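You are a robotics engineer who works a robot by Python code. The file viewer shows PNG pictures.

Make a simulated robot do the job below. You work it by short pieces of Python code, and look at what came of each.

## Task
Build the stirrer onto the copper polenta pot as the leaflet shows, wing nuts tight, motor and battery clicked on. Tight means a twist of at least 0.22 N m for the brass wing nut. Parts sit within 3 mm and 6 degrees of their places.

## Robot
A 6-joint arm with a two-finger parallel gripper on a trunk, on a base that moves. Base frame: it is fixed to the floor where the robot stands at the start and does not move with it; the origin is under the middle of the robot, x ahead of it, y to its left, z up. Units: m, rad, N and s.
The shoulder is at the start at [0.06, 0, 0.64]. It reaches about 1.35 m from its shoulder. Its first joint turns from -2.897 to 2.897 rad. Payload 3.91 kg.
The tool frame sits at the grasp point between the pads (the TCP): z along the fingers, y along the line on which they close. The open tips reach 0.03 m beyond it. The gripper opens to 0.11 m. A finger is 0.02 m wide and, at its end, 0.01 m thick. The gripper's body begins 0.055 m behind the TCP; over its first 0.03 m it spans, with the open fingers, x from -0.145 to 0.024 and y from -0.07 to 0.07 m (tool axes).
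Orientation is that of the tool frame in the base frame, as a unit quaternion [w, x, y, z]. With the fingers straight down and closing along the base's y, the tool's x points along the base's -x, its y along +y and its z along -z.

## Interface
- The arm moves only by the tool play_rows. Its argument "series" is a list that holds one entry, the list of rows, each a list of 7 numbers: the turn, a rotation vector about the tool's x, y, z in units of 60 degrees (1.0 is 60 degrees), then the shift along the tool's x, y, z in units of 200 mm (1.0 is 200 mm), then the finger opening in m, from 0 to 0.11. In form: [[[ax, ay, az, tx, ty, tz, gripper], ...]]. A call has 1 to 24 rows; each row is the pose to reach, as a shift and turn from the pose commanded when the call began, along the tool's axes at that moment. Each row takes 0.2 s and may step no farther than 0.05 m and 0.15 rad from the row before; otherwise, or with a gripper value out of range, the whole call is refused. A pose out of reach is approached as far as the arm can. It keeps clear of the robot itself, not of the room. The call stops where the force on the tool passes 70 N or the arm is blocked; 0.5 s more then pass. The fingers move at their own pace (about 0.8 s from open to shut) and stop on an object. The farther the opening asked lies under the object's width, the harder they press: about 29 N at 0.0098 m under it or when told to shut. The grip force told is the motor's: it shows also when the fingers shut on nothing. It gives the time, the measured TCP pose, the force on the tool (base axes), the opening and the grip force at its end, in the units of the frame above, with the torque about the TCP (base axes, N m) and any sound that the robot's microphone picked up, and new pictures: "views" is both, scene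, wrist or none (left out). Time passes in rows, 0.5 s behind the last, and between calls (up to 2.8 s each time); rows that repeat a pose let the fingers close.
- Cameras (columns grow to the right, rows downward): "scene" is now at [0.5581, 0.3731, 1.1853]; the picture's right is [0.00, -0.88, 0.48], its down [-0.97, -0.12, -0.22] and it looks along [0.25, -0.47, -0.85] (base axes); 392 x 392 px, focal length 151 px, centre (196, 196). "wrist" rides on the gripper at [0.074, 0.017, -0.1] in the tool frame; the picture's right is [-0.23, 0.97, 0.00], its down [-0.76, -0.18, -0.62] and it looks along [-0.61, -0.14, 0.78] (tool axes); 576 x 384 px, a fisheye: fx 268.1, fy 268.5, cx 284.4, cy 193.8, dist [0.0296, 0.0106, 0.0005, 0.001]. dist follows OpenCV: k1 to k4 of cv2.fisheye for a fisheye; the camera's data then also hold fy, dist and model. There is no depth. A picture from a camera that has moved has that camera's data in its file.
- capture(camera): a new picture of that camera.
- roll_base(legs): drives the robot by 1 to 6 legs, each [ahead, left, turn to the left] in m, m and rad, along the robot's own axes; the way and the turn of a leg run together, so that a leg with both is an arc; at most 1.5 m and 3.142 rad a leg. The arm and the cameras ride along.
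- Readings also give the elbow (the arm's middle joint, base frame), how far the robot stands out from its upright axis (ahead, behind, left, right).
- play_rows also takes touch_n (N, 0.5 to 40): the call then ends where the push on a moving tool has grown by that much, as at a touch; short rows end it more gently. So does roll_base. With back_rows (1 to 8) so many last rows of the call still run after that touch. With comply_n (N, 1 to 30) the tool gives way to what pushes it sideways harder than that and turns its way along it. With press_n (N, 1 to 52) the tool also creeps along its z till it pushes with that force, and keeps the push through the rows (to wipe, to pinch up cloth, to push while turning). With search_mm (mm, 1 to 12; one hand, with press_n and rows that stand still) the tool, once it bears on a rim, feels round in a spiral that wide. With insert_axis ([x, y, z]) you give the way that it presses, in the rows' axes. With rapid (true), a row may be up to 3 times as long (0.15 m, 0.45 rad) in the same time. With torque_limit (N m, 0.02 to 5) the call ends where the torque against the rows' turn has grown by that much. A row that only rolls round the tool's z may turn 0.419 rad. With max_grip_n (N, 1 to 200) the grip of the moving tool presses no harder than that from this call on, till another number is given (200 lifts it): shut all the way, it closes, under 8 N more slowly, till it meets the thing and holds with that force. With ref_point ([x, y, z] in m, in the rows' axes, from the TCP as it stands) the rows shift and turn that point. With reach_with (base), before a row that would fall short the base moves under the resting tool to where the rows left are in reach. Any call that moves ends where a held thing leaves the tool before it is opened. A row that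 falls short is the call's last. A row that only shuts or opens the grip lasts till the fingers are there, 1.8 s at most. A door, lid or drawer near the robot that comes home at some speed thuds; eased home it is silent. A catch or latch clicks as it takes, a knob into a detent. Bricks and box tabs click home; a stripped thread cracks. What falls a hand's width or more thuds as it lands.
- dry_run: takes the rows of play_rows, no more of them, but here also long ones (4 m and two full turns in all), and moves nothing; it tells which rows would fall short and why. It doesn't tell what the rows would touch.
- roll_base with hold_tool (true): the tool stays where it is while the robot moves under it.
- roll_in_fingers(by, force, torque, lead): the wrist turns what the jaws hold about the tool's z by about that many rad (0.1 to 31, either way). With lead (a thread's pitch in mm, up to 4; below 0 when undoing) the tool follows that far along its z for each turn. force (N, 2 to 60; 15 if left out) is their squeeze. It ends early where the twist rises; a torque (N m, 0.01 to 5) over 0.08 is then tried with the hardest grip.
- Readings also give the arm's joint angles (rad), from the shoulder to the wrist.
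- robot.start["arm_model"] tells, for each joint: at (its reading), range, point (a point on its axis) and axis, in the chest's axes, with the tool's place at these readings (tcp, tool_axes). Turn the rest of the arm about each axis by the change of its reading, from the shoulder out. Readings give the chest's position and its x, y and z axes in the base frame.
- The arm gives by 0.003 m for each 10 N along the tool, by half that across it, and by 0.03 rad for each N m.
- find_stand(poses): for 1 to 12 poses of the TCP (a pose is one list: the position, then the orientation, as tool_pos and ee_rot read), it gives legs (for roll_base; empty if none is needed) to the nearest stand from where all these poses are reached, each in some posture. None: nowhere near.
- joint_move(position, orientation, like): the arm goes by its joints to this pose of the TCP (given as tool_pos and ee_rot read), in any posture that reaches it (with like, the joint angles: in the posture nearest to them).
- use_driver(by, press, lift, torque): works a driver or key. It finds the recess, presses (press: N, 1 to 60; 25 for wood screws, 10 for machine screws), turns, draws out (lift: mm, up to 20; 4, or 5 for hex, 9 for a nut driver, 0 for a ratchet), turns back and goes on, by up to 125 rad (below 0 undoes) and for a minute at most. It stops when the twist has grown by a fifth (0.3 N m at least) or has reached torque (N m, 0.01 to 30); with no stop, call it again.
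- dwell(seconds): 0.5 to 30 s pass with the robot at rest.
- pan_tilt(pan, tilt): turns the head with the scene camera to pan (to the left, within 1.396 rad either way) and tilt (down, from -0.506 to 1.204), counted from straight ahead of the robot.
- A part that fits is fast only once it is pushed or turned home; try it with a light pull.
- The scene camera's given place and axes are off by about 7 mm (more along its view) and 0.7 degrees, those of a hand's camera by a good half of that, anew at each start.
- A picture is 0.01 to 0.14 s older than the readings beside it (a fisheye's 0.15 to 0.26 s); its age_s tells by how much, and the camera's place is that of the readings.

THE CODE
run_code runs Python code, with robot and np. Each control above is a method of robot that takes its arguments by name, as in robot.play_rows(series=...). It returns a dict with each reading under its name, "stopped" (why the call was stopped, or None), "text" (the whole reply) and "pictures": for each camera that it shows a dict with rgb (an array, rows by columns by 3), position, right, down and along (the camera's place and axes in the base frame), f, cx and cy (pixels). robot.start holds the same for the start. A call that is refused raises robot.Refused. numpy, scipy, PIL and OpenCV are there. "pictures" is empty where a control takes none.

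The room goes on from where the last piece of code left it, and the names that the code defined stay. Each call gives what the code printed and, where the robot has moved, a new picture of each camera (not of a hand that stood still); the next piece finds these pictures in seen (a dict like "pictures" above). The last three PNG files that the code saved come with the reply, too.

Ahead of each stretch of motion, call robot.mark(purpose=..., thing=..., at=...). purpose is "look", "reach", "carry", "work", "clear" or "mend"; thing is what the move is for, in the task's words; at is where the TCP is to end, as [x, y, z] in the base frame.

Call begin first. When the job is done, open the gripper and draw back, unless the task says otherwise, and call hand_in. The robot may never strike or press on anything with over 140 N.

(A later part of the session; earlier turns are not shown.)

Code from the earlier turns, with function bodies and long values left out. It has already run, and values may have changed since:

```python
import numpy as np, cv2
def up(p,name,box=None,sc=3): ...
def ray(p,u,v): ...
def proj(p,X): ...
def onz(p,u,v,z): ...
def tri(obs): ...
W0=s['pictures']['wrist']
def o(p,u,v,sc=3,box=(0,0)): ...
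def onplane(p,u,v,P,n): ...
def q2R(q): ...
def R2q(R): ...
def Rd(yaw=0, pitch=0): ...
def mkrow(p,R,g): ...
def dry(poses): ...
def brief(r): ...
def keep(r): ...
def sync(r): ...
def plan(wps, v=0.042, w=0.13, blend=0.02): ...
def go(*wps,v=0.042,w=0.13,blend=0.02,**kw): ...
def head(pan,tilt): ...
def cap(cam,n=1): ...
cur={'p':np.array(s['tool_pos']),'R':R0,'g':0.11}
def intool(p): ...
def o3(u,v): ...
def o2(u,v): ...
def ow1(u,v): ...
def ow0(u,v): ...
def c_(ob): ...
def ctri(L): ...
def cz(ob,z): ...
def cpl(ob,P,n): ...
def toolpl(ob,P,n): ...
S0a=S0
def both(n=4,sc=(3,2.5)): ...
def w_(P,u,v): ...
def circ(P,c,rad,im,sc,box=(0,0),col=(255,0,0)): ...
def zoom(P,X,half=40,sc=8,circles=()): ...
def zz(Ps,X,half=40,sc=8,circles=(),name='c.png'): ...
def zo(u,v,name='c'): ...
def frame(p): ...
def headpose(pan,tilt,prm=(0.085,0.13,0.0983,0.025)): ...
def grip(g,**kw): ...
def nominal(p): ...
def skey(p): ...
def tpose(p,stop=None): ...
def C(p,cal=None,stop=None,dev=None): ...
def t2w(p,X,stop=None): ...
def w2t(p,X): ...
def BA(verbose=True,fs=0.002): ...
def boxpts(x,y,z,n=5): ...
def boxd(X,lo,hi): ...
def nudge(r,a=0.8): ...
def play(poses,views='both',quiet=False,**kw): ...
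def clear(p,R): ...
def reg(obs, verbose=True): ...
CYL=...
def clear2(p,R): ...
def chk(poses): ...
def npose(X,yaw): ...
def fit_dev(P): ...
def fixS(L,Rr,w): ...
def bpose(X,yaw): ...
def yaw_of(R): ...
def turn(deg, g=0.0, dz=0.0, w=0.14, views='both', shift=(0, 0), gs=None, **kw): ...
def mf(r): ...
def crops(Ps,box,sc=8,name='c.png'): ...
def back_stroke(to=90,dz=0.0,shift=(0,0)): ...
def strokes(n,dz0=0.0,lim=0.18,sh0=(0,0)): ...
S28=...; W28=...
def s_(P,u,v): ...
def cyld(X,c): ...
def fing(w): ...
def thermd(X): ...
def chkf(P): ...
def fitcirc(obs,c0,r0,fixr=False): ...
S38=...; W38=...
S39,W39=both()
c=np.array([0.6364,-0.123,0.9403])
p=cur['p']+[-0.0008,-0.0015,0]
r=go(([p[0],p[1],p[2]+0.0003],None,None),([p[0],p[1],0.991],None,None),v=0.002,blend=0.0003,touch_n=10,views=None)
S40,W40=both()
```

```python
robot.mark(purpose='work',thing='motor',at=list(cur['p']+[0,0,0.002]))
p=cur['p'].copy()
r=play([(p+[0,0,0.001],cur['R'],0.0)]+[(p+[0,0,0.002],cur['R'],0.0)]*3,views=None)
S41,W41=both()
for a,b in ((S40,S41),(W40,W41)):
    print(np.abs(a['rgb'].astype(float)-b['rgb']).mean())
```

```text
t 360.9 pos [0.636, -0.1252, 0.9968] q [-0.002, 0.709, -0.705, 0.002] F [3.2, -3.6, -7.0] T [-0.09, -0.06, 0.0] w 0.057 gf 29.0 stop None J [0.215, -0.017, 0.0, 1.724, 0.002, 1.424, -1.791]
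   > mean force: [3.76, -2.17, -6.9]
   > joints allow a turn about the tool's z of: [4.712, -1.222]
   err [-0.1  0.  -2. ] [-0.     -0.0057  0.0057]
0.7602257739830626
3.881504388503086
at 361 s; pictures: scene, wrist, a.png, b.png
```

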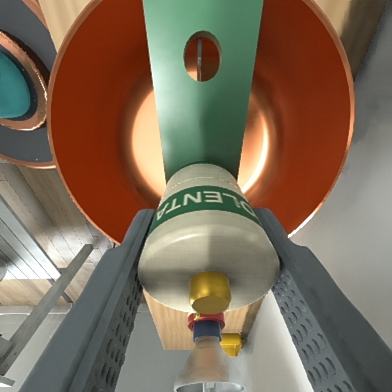

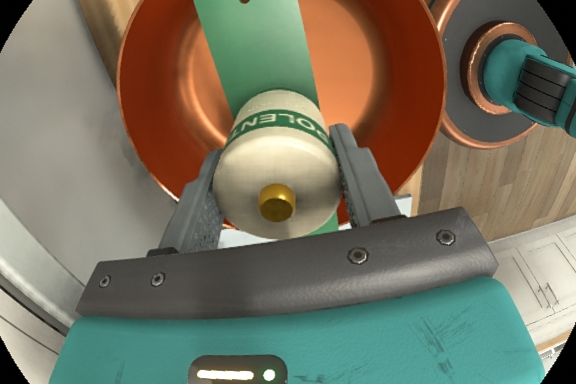

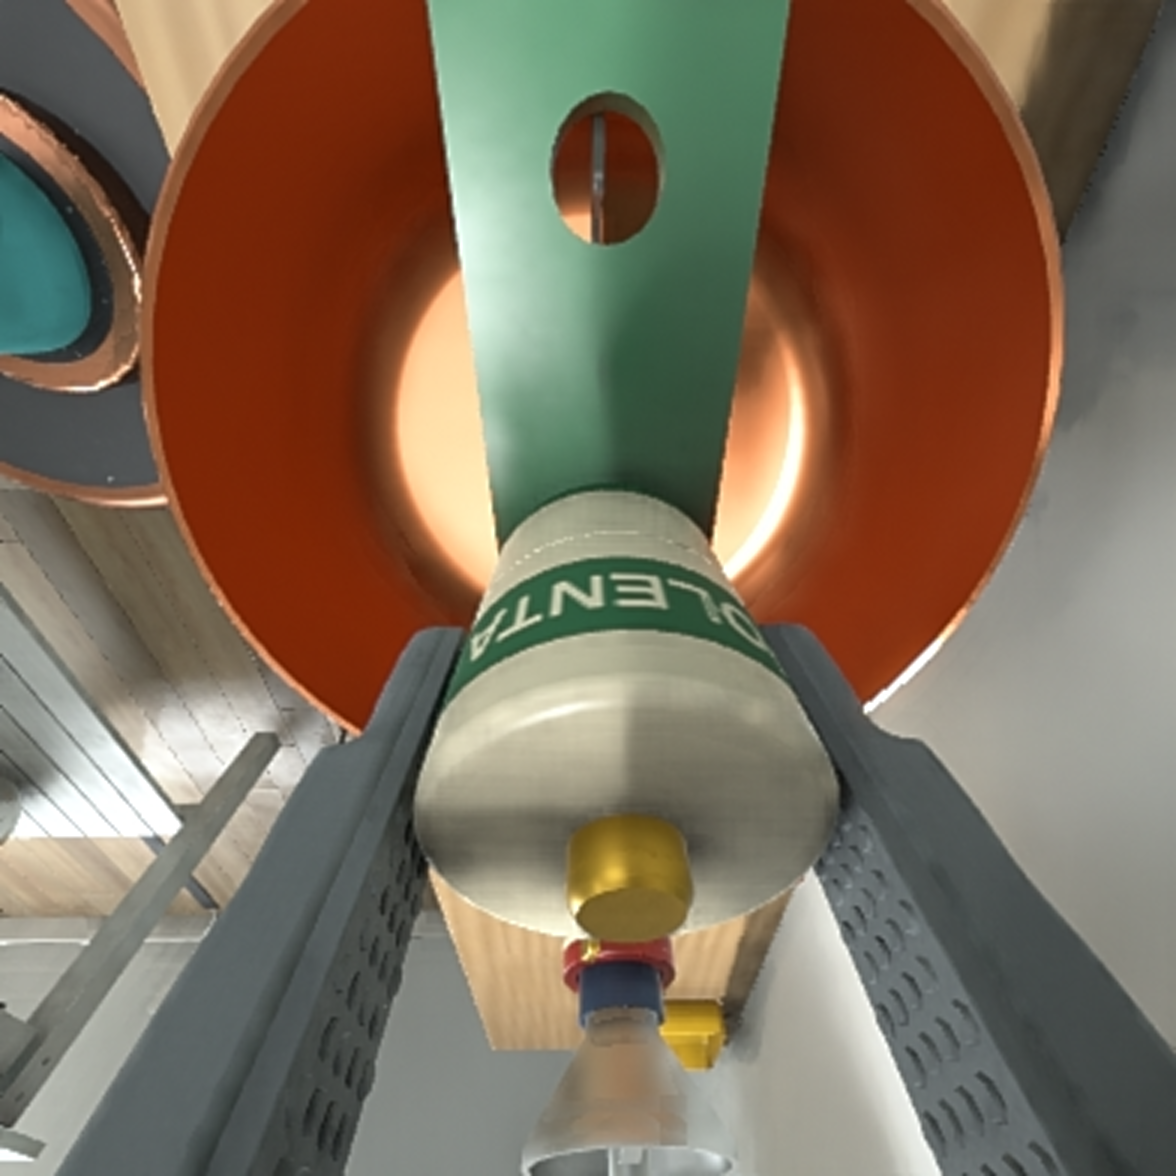

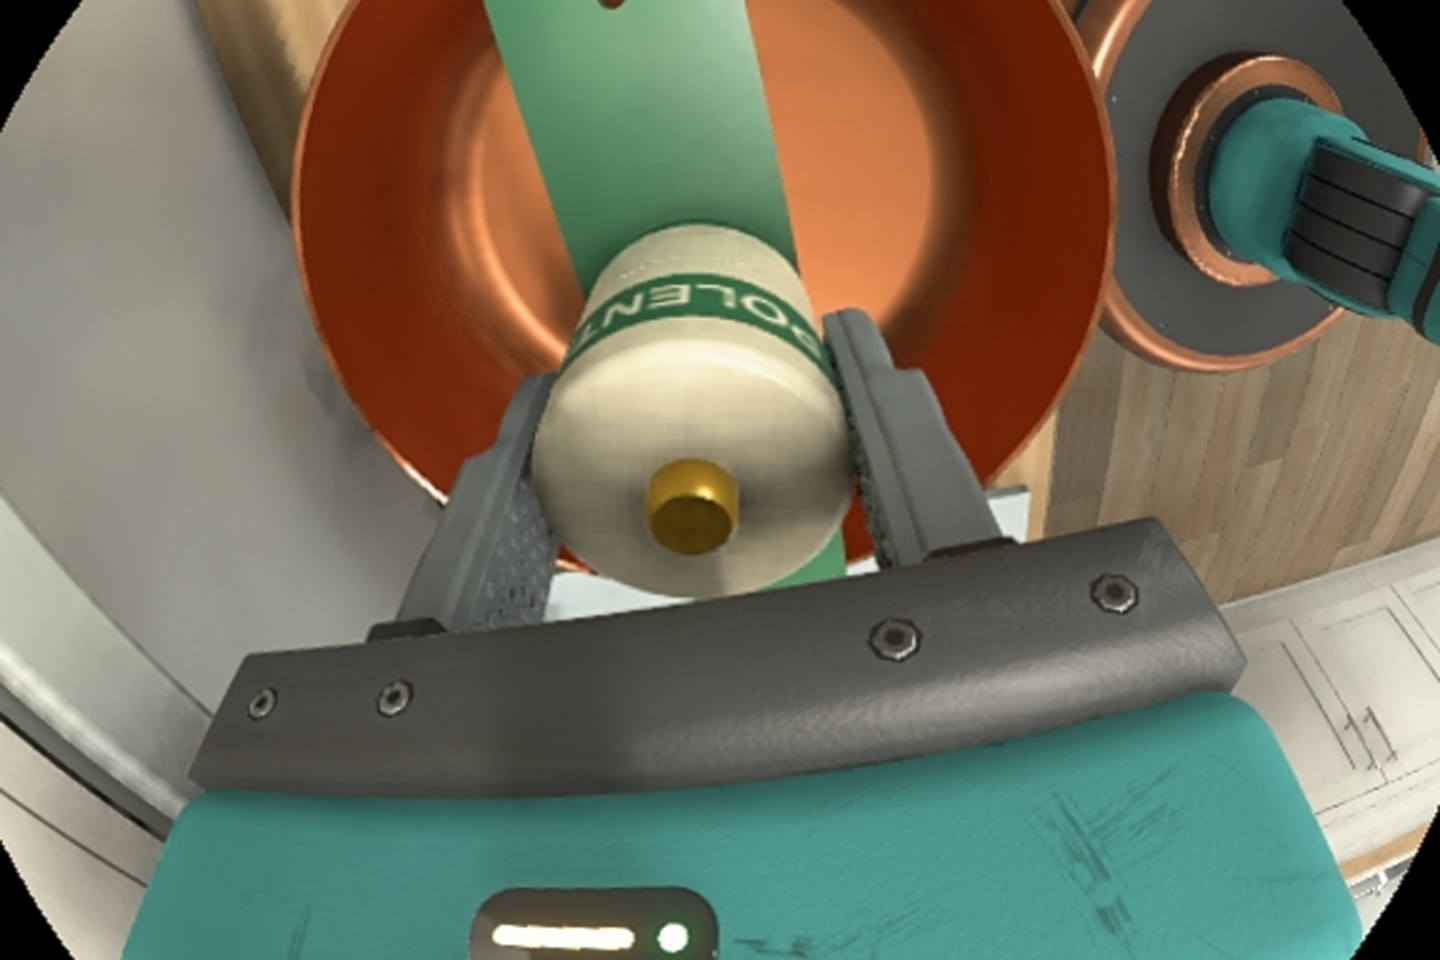

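```python
names=[k for k,v in globals().items() if isinstance(v,dict) and 'rgb' in v and 'position' in v]
X=np.array([0.682,0.425,0.83])
out=[]
for k in names:
    P_=globals()[k]
    try:
        d=X-np.array(P_['position'])
        if d@np.array(P_['along'])/np.linalg.norm(d)<0.4: continue
        u,v=proj(C(P_),X);h,w=P_['rgb'].shape[:2]
        if 10<u<w-10 and 10<v<h-10: out.append((k,np.round(P_['position'],2),int(u),int(v),round(np.linalg.norm(d),2)))
    except Exception as e: pass
for x in out: print(x)
```

```text
('S0', array([0.56, 0.37, 1.19]), 95, 173, np.float64(0.38))
('W0', array([0.35, 0.43, 1.23]), 317, 192, np.float64(0.52))
('a', array([ 0.62, -0.2 ,  1.1 ]), 314, 324, np.float64(0.68))
('b', array([ 0.62, -0.2 ,  1.1 ]), 314, 324, np.float64(0.68))
('S0a', array([0.56, 0.37, 1.19]), 95, 173, np.float64(0.38))
('S4', array([0.6 , 0.14, 0.95]), 177, 302, np.float64(0.33))
('S5', array([0.6 , 0.14, 0.88]), 172, 366, np.float64(0.3))
('S6', array([ 0.64, -0.18,  0.93]), 182, 369, np.float64(0.62))
('S8', array([0.76, 0.23, 1.05]), 235, 250, np.float64(0.3))
('S9', array([0.76, 0.23, 0.99]), 249, 278, np.float64(0.26))
('S10', array([ 0.64, -0.17,  1.03]), 182, 372, np.float64(0.63))
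('S12', array([0.68, 0.31, 0.92]), 199, 247, np.float64(0.15))
('W12', array([0.7 , 0.44, 0.99]), 248, 39, np.float64(0.16))
('S13', array([ 0.64, -0.33,  1.03]), 187, 339, np.float64(0.79))
('S14', array([ 0.64, -0.34,  0.97]), 186, 363, np.float64(0.78))
('S15', array([0.76, 0.4 , 0.92]), 313, 155, np.float64(0.12))
('W15', array([0.78, 0.53, 0.99]), 188, 191, np.float64(0.21))
('S16', array([ 0.64, -0.03,  1.03]), 180, 298, np.float64(0.5))
('S17', array([ 0.64, -0.03,  0.97]), 181, 324, np.float64(0.48))
('S18', array([0.52, 0.24, 0.94]), 75, 273, np.float64(0.27))
('S19', array([0.52, 0.24, 0.88]), 37, 327, np.float64(0.25))
('S20', array([ 0.58, -0.16,  1.04]), 164, 317, np.float64(0.63))
('S21', array([ 0.64, -0.16,  0.98]), 180, 341, np.float64(0.6))
('Sx', array([ 0.62, -0.2 ,  1.14]), 313, 309, np.float64(0.7))
('W22', array([0.48, 0.12, 0.95]), 558, 139, np.float64(0.38))
('W24', array([ 0.61, -0.09,  1.06]), 300, 209, np.float64(0.57))
('W25', array([ 0.61, -0.09,  1.03]), 304, 218, np.float64(0.56))
('S28', array([0.62, 0.32, 0.94]), 56, 159, np.float64(0.16))
('W28', array([0.49, 0.39, 0.95]), 433, 122, np.float64(0.22))
('W29', array([ 0.62, -0.39,  1.06]), 320, 245, np.float64(0.85))
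('W30', array([ 0.62, -0.39,  1.03]), 320, 252, np.float64(0.85))
('W31', array([ 0.54, -0.34,  1.03]), 501, 197, np.float64(0.8))
('W32', array([0.7 , 0.12, 1.  ]), 473, 325, np.float64(0.35))
('W33', array([0.69, 0.11, 0.97]), 480, 357, np.float64(0.34))
('W36', array([0.6 , 0.19, 1.04]), 204, 234, np.float64(0.32))
('W37', array([0.6 , 0.19, 0.97]), 195, 279, np.float64(0.28))
('W38', array([ 0.62, -0.2 ,  1.14]), 313, 309, np.float64(0.7))
('W39', array([ 0.62, -0.2 ,  1.1 ]), 314, 320, np.float64(0.68))
('W40', array([ 0.62, -0.2 ,  1.1 ]), 314, 324, np.float64(0.68))
('W41', array([ 0.62, -0.2 ,  1.1 ]), 314, 324, np.float64(0.68))
at 361 s; pictures: none, as the robot has not moved
```

```python
up(S0a,'a.png',sc=3);up(W0,'b.png',sc=2.5)
c=np.array([0.682,0.425,0.847])
zz([S28,W28],c-[0,0,0.015],half=56,sc=6,circles=[(c,0.025),(c-[0,0,0.035],0.025)])
```

```text
at 361 s; pictures: a.png, b.png, c.png
```

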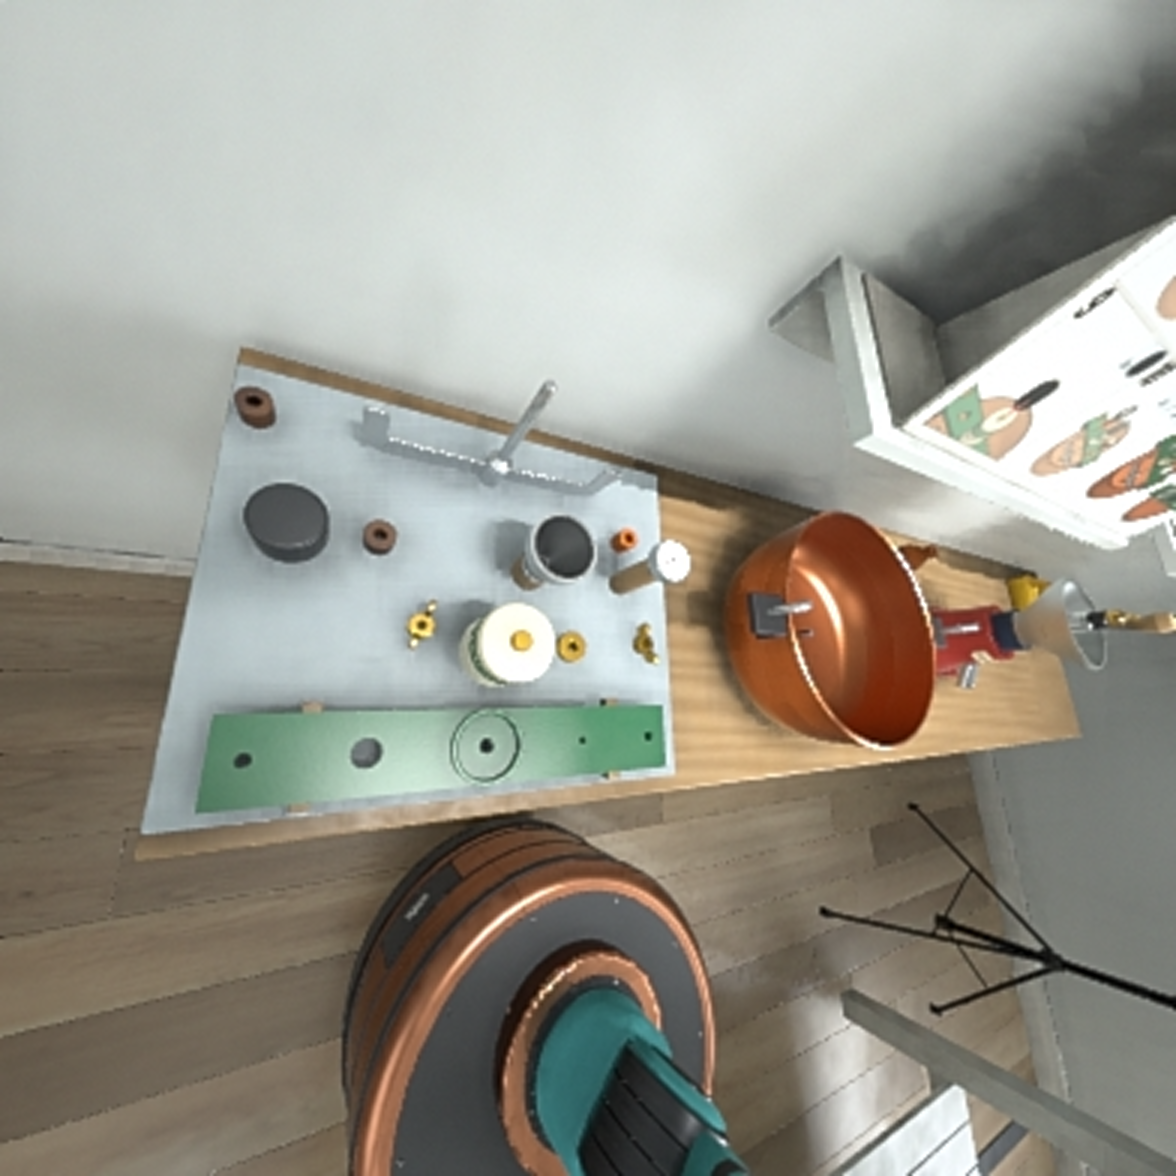

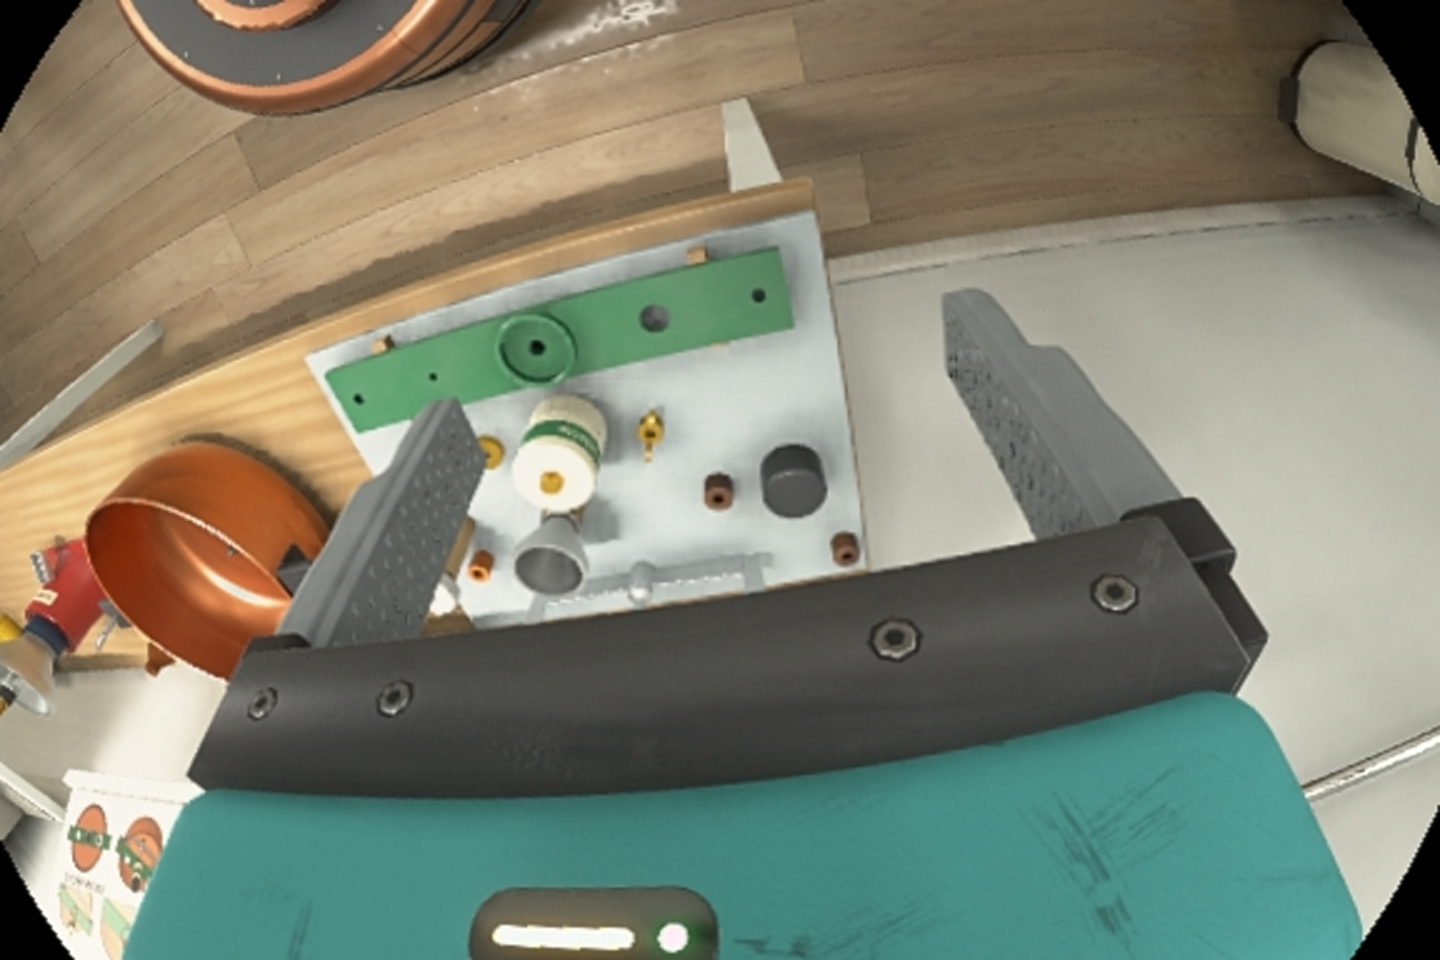

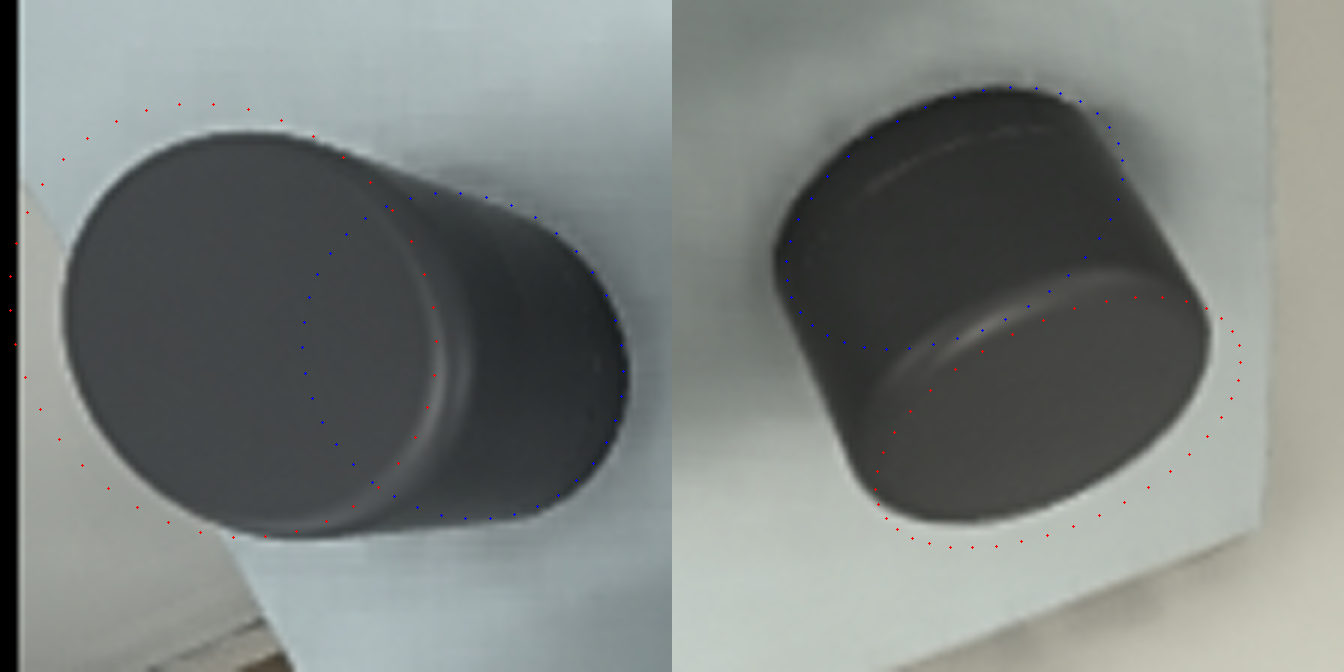

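```python
robot.mark(purpose='clear',thing='motor',at=[0.634,-0.09,1.045])
p=np.array(r['tool_pos'])
r=play([(p+[0.0005,-0.0003,0],cur['R'],0.070)],views=None)
CYL['motor']=(0.6365,-0.1235,0.030,1.005);CYL['knob']=(0.6365,-0.1235,0.009,1.016)
P=plan([([0.6363,-0.122,1.035],None,None),([0.632,-0.03,1.055],None,None),([0.635,0.20,1.04],None,None),([0.681,0.424,0.94],None,0.066),([0.681,0.424,0.895],None,0.066)],v=0.04,blend=0.015)
if chk(P)>0.005:
    r=play(P[:4],views=None,quiet=True) if False else None
    robot.mark(purpose='reach',thing='battery',at=[0.681,0.424,0.848])
    r=play(P,views=None)
    S42,W42=both()
```

```text
t 361.7 pos [0.6357, -0.1239, 0.9965] q [-0.001, 0.709, -0.705, 0.001] F [0.2, 0.4, -0.2] T [0.04, 0.01, -0.02] w 0.0699 gf 0.1 stop None J [0.213, -0.016, 0.0, 1.723, 0.002, 1.428, -1.791]
   > joints allow a turn about the tool's z of: [4.712, -1.222]
   err [-0.8  1.6 -0.3] [-0.     -0.0028  0.0057]
clear {'body': 0.0149} 18
t 366.5 pos [0.6784, 0.4259, 0.8947] q [0.0, 0.708, -0.706, 0.002] F [0.5, -0.9, -0.2] T [-0.01, 0.0, -0.02] w 0.0671 gf 0.0 stop None J [-0.604, 0.276, 0.0, 1.552, -0.002, 1.307, -0.972]
   > joints allow a turn about the tool's z of: [3.84, -1.92]
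   err [-2.6  1.9 -0.3] [-0.0028 -0.0028  0.0028]
at 367 s; pictures: scene, wrist, a.png, b.png
```

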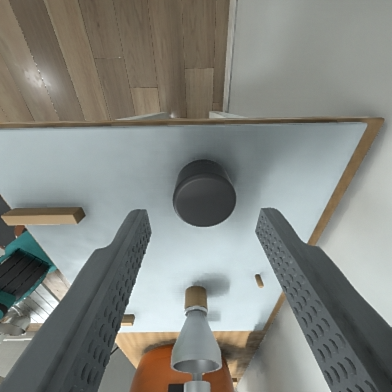

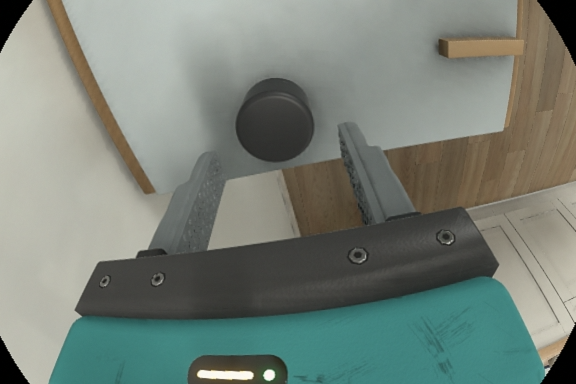

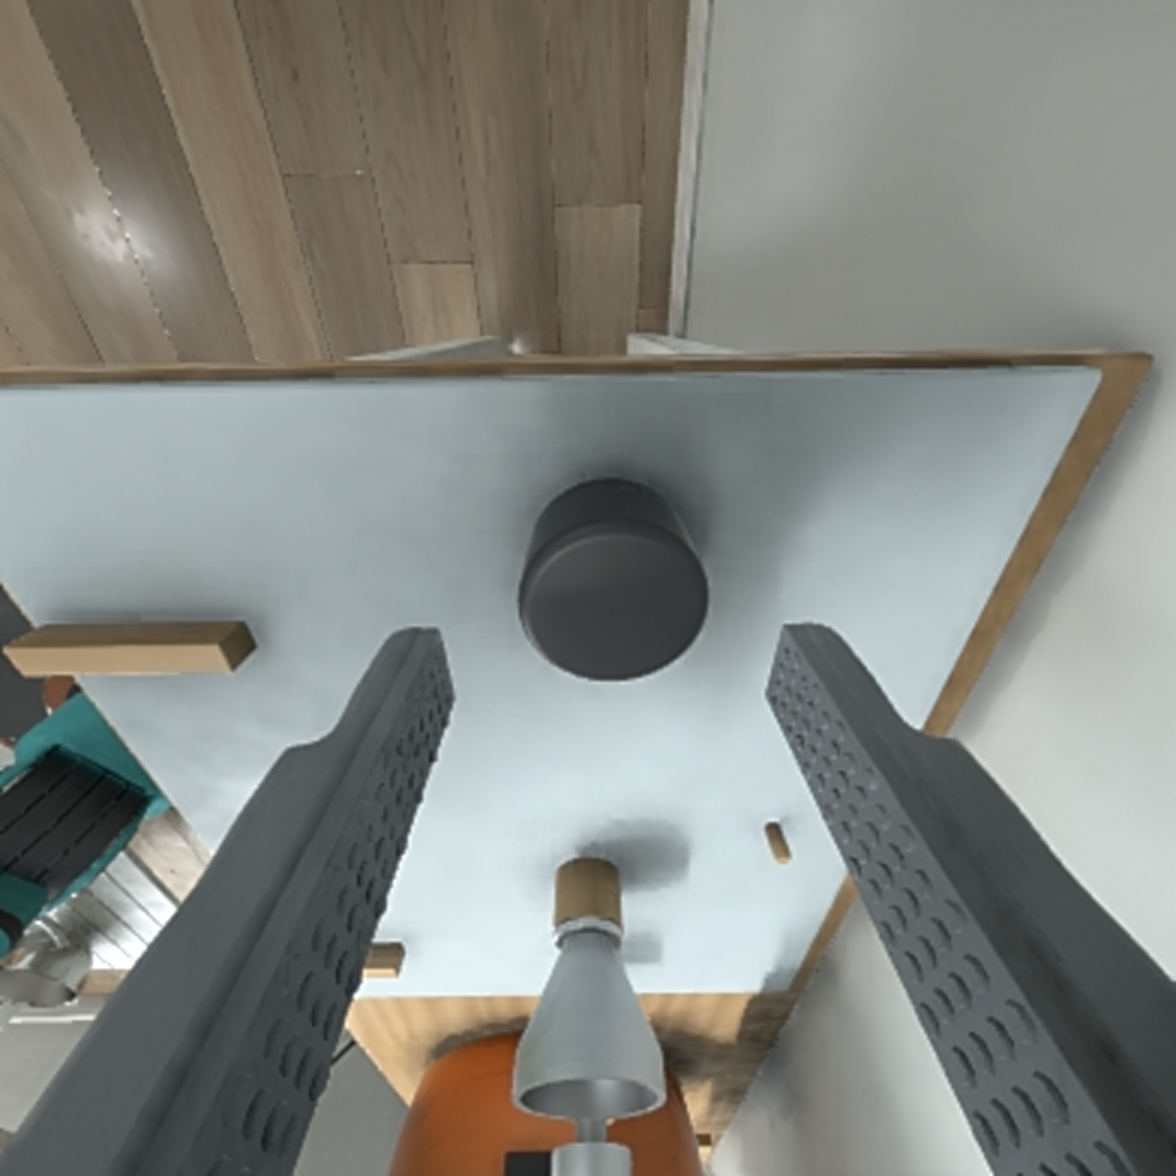

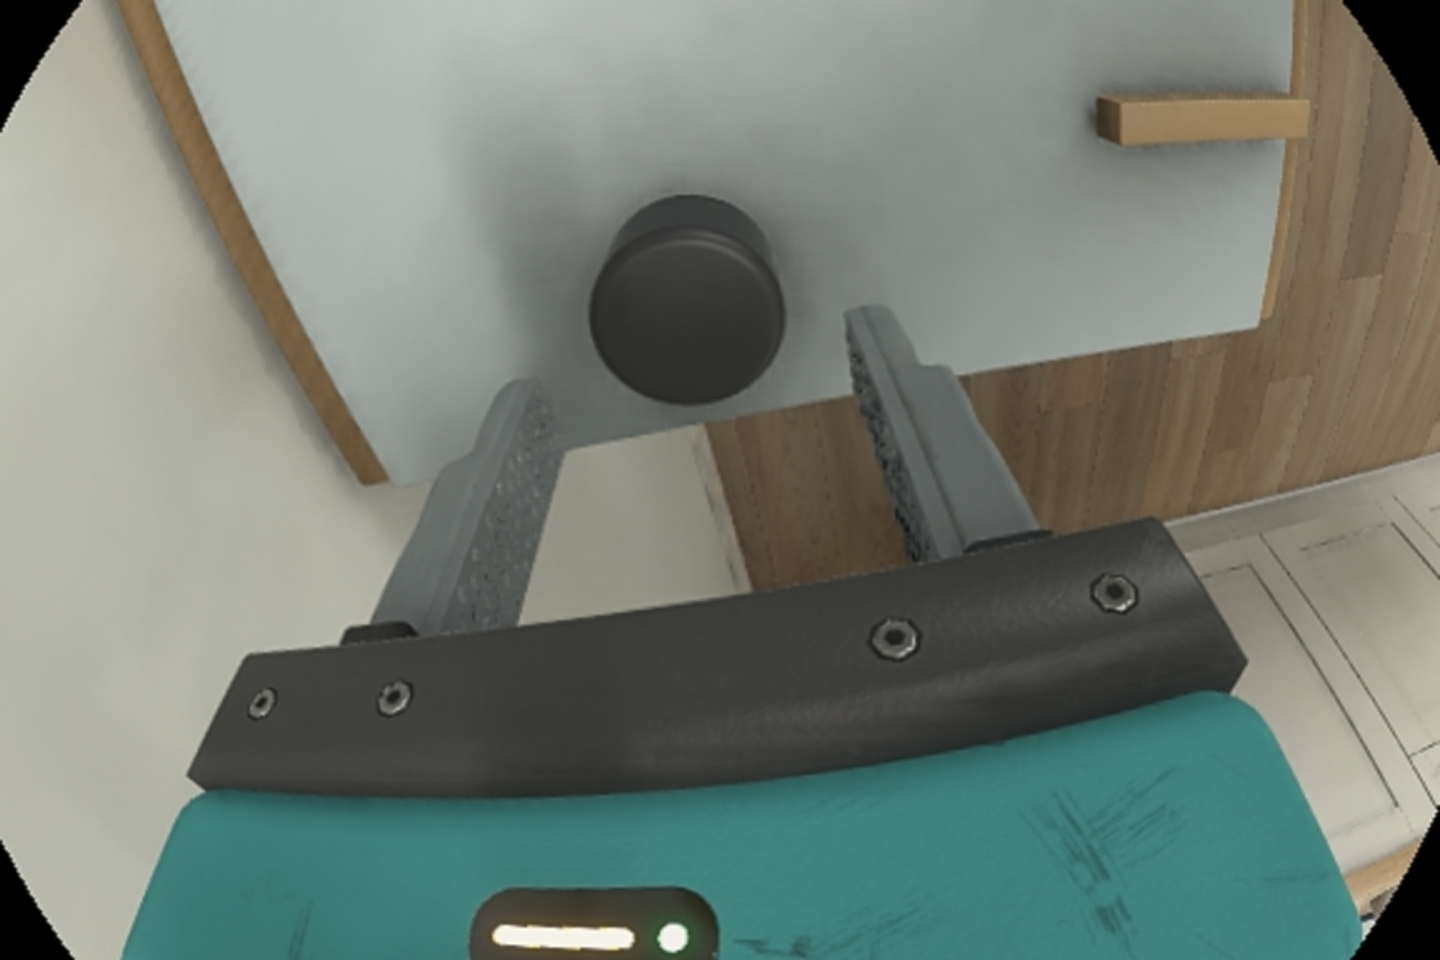

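```python
fixS(s_(S42,439,629),s_(S42,785,625),0.0671)
top=[s_(S42,*p) for p in [(519,605),(535,650),(570,673),(612,681),(660,671),(695,640),(709,598)]]+[w_(W42,*p) for p in [(589,315),(603,362),(640,395),(688,406),(735,394),(772,358),(786,312)]]
print(fitcirc(top,[0.68,0.425,0.843],0.025))
bot=[s_(S42,*p) for p in [(537,520),(565,490),(610,478),(655,490),(683,518)]]+[w_(W42,*p) for p in [(615,240),(645,206),(690,194),(735,205),(767,240)]]
print(fitcirc(bot,[0.68,0.425,0.812],0.025,True))
```

```text
dev [-0.0044  0.0003] [ 0.3 -0.  -0.3  0. ]
(array([0.6806, 0.4228, 0.8412, 0.0248]), array([ 0.1,  0.5, -0.1, -0.2,  0.2, -0.3, -0.1, -0. ,  0.1,  0.3,  0.2, -0.2, -0.7,  0.2, -0. ]))
(array([0.6807, 0.4232, 0.8083, 0.025 ]), array([ 0.4,  0.1, -0.3, -0.1,  0.7, -0.3,  0.2,  0.1,  0.2, -0.2,  0.1]))
at 367 s; pictures: none, as the robot has not moved
```

```python
nudge(r,0.7)
r=go(([0.6806,0.423,0.878],None,None),([0.6806,0.423,0.849],None,0.062),v=0.016,views=None)
r=grip(0.0)
S43,W43=both()
```

```text
t 368.1 pos [0.6807, 0.4231, 0.849] q [0.001, 0.708, -0.706, 0.002] F [-0.2, -0.5, 0.0] T [-0.03, 0.01, 0.0] w 0.0609 gf 0.1 stop None J [-0.599, 0.291, 0.0, 1.614, -0.002, 1.232, -0.976]
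   > joints allow a turn about the tool's z of: [3.84, -1.92]
   err [0.1 0.1 0. ] [-0.0042 -0.0014  0.0028]
t 369.3 pos [0.6811, 0.423, 0.8492] q [-0.001, 0.708, -0.706, 0.002] F [0.4, 0.1, -0.8] T [0.0, -0.03, -0.01] w 0.0488 gf 28.5 stop None J [-0.599, 0.29, 0.0, 1.616, -0.002, 1.227, -0.977]
   > mean force: [0.26, 0.11, -0.01]
   > joints allow a turn about the tool's z of: [3.84, -1.92]
   err [ 0.5 -0.   0.2] [-0.0014 -0.0042  0.0028]
at 369 s; pictures: scene, wrist, a.png, b.png
```

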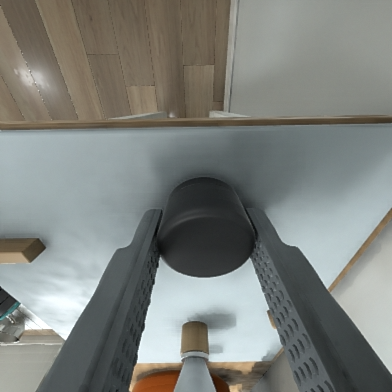

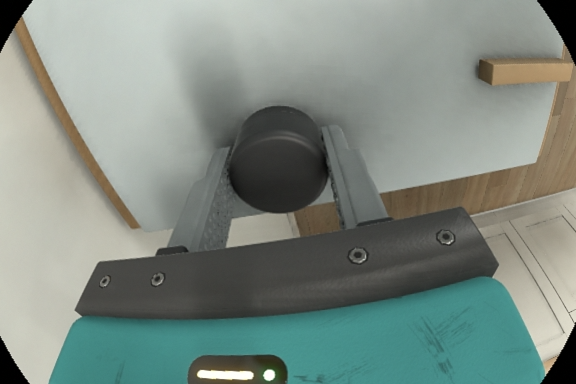

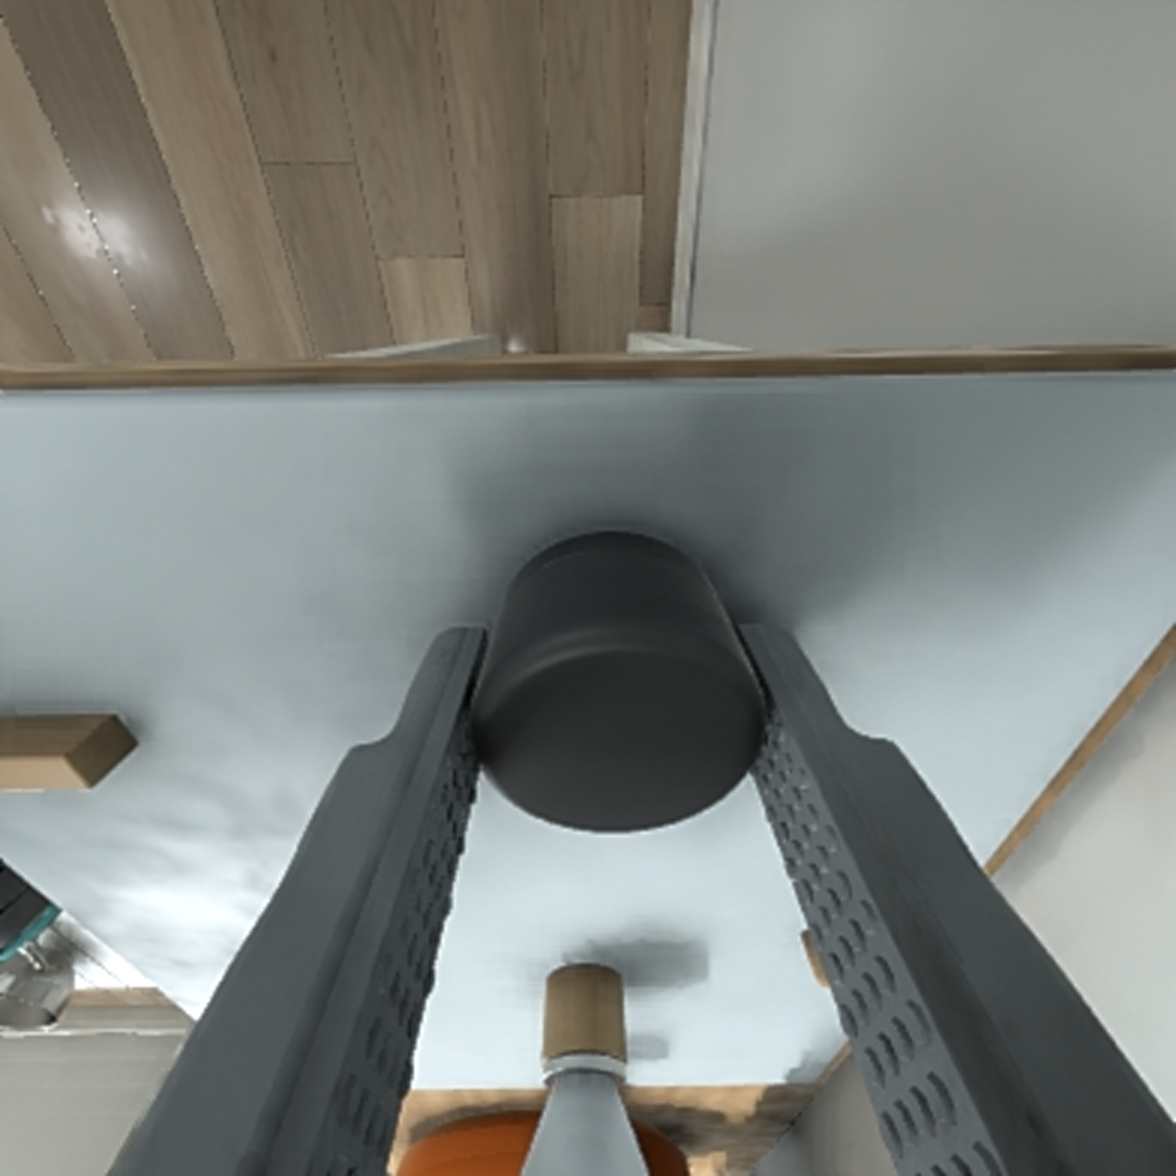

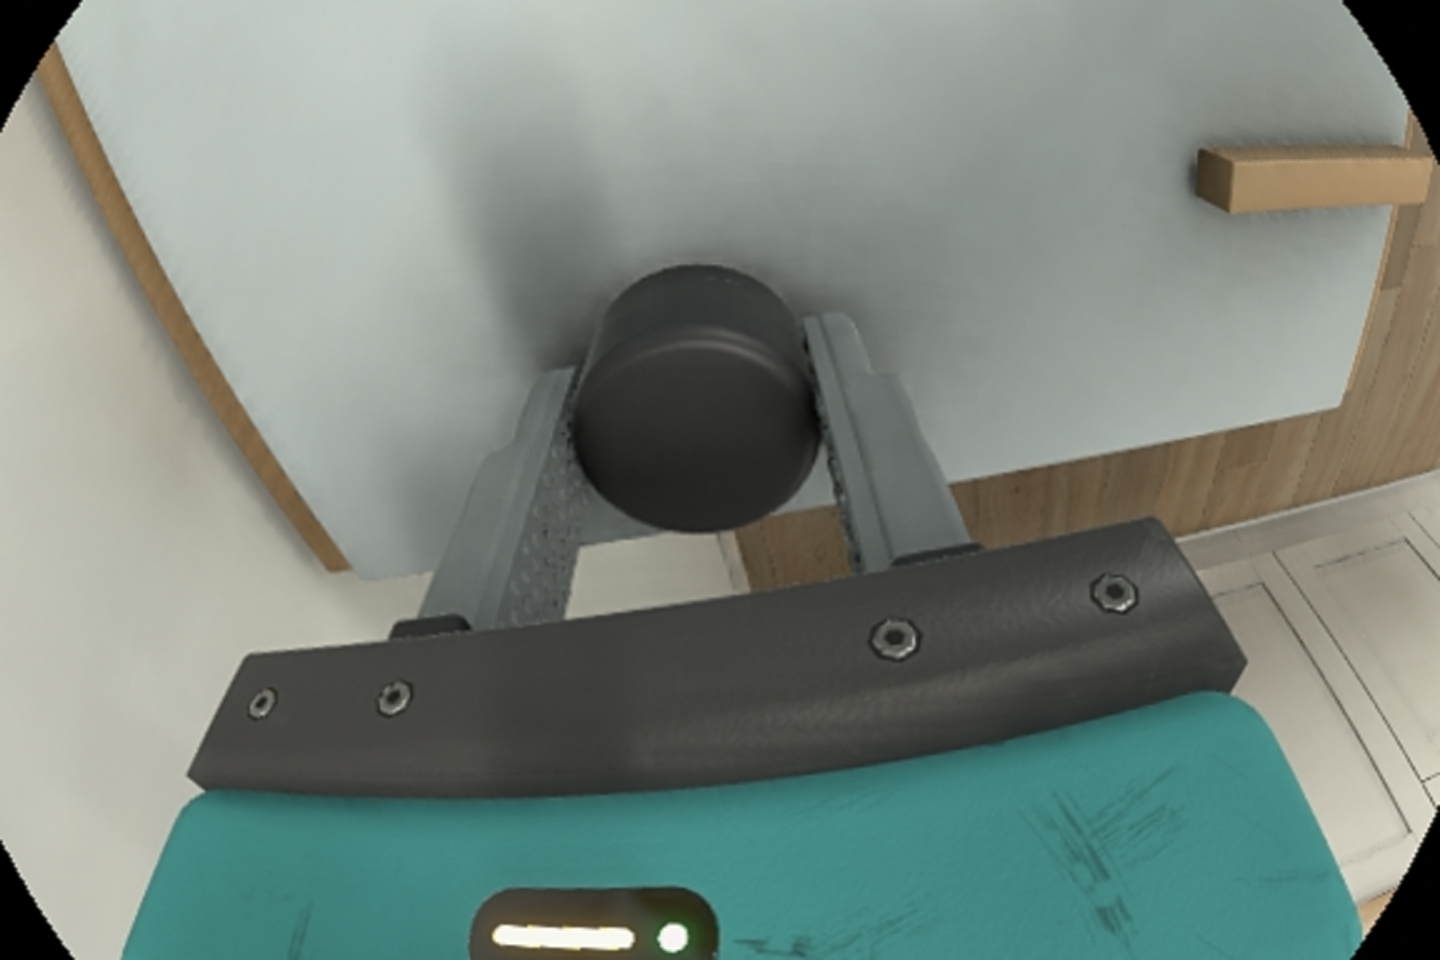

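```python
S43['dev']=S42['dev']
top=[s_(S43,*p) for p in [(484,770),(515,805),(560,826),(610,832),(665,827),(715,803),(750,768)]]+[w_(W43,*p) for p in [(580,465),(603,500),(645,525),(697,533),(748,523),(790,493),(815,455)]]
bt,_=fitcirc(top,[0.68,0.425,0.843],0.0245,True);print(bt,_,w2t(W43,bt[:3]))
bot=[s_(S43,*p) for p in [(512,580),(550,546),(612,531),(668,543),(705,575)]]+[w_(W43,*p) for p in [(607,315),(640,279),(697,264),(750,275),(788,310)]]
bb,_=fitcirc(bot,[0.68,0.425,0.812],0.025,True);print(bb,_,w2t(W43,bb[:3]))
BB=w2t(W43,bb[:3])
CYL.pop('batt',None)
P=plan([([0.680,0.42,0.90],None,None),([0.64,0.28,1.04],None,None),([0.630,0.08,1.08],None,None),([0.6365,-0.1235,1.082],None,None),([0.6365,-0.1235,1.069],None,None)],v=0.038,blend=0.018)
if chk(P)>0.005:
    robot.mark(purpose='carry',thing='battery',at=[0.6365,-0.1235,1.043])
    r=play(P,views=None)
    S44,W44=both()
```

```text
[0.6813 0.4236 0.8429 0.0245] [-0.5 -0.1  0.3  0.   0.5 -0.3 -0.6 -0.6  0.2  0.4  0.2  0.1 -0.5 -0.1 -0.1] [-0.0006 -0.0002  0.0063]
[0.681  0.4244 0.8117 0.025 ] [-0.2 -0.1 -0.   0.1 -0.1 -0.5  0.1  0.1  0.2 -0.4 -0.1] [-0.0015  0.0003  0.0375]
clear {} 20
t 374.5 pos [0.6373, -0.1232, 1.0693] q [-0.001, 0.708, -0.706, 0.002] F [0.1, -0.2, -1.4] T [-0.01, -0.01, 0.04] w 0.0488 gf 29.4 stop None J [0.213, -0.012, 0.0, 1.588, 0.003, 1.559, -1.789]
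   > joints allow a turn about the tool's z of: [4.712, -1.222]
   err [0.8 0.3 0.3] [-0.0014 -0.0042  0.0028]
at 374 s; pictures: scene, wrist, a.png, b.png
```

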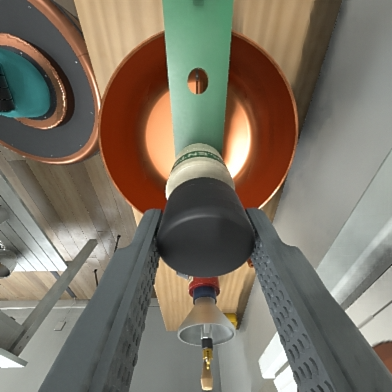

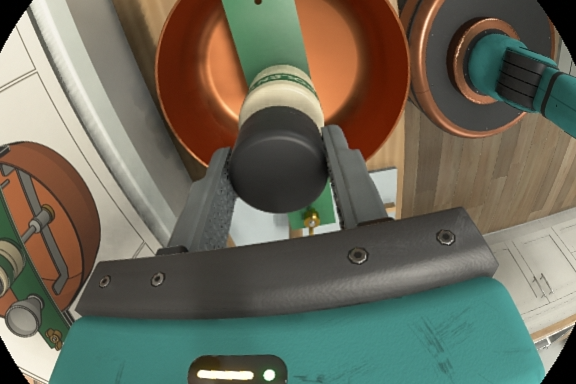

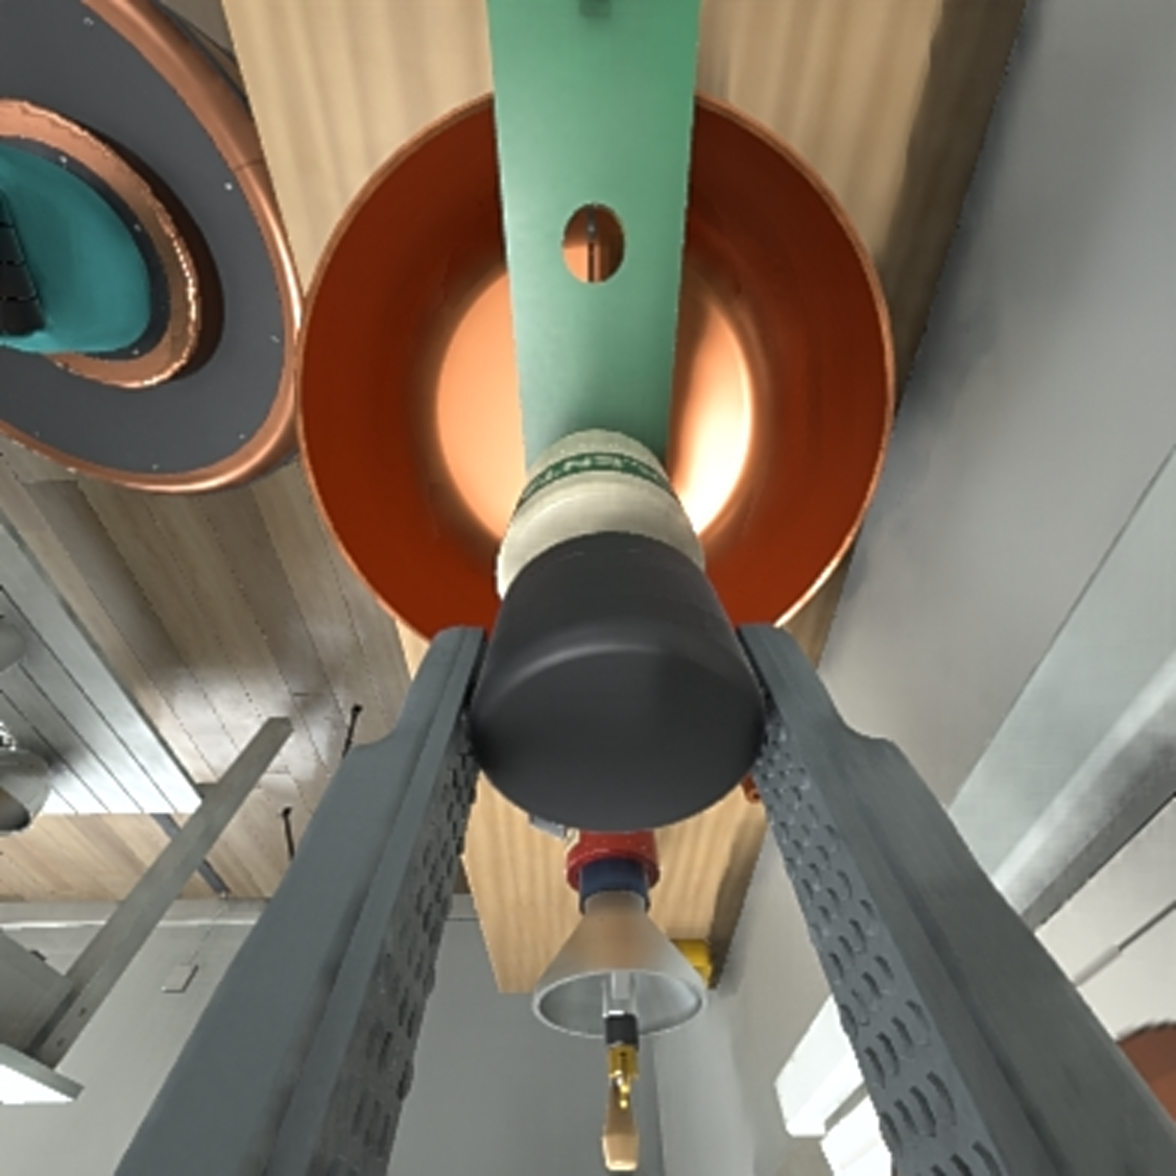

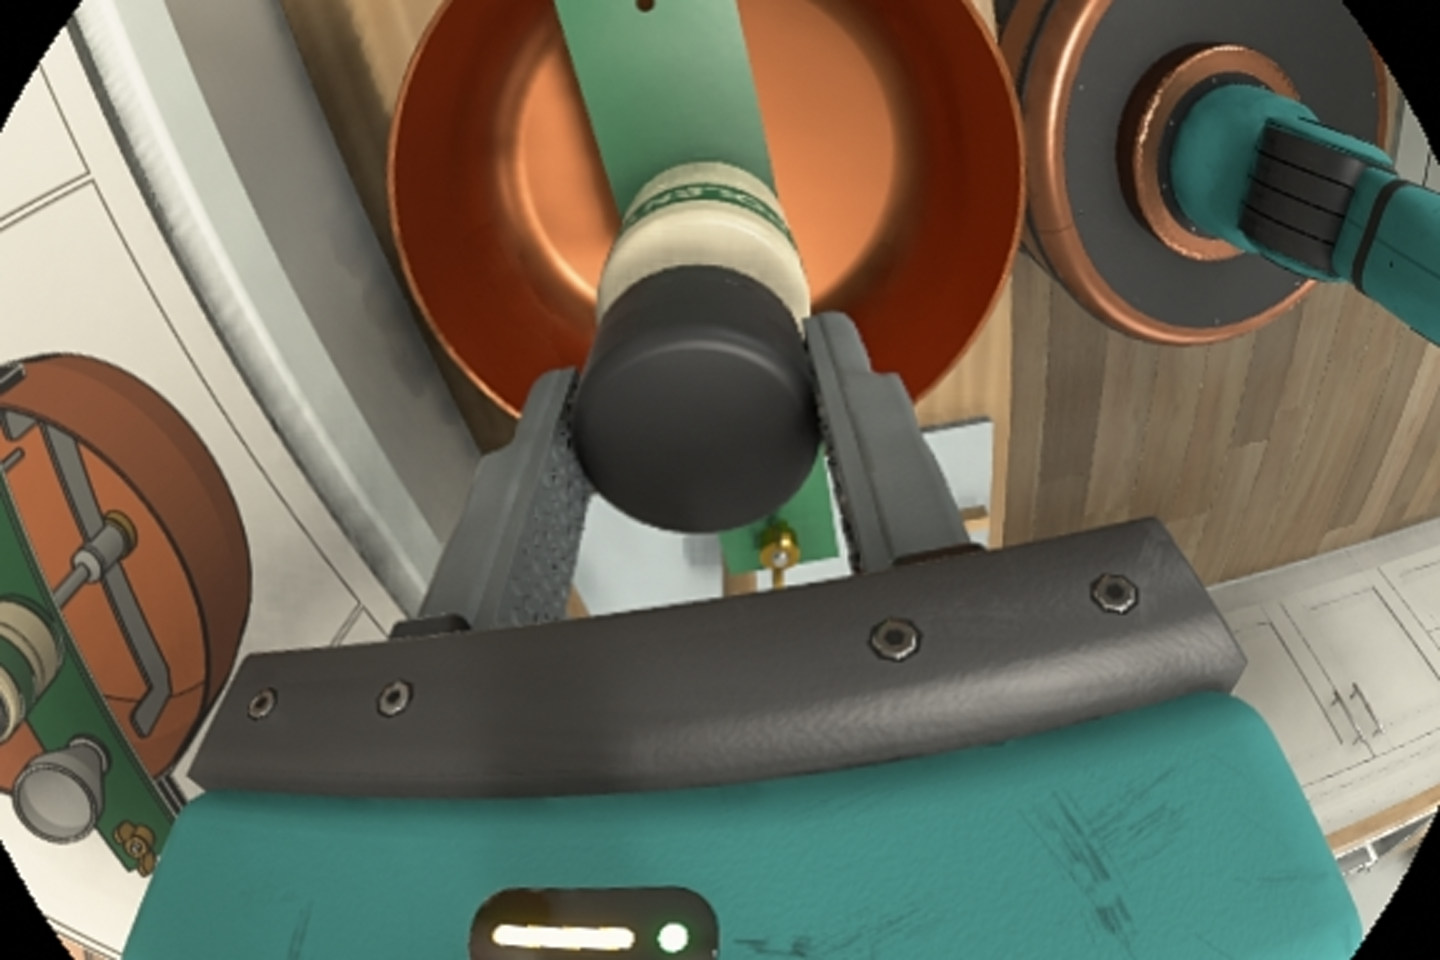

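```python
S44['dev']=S42['dev']
c=np.array([0.635,-0.1235,1.0])
zz([S44,W44],c-[0,0,0.03],half=44,sc=8,circles=[])
```

```text
at 374 s; pictures: c.png
```

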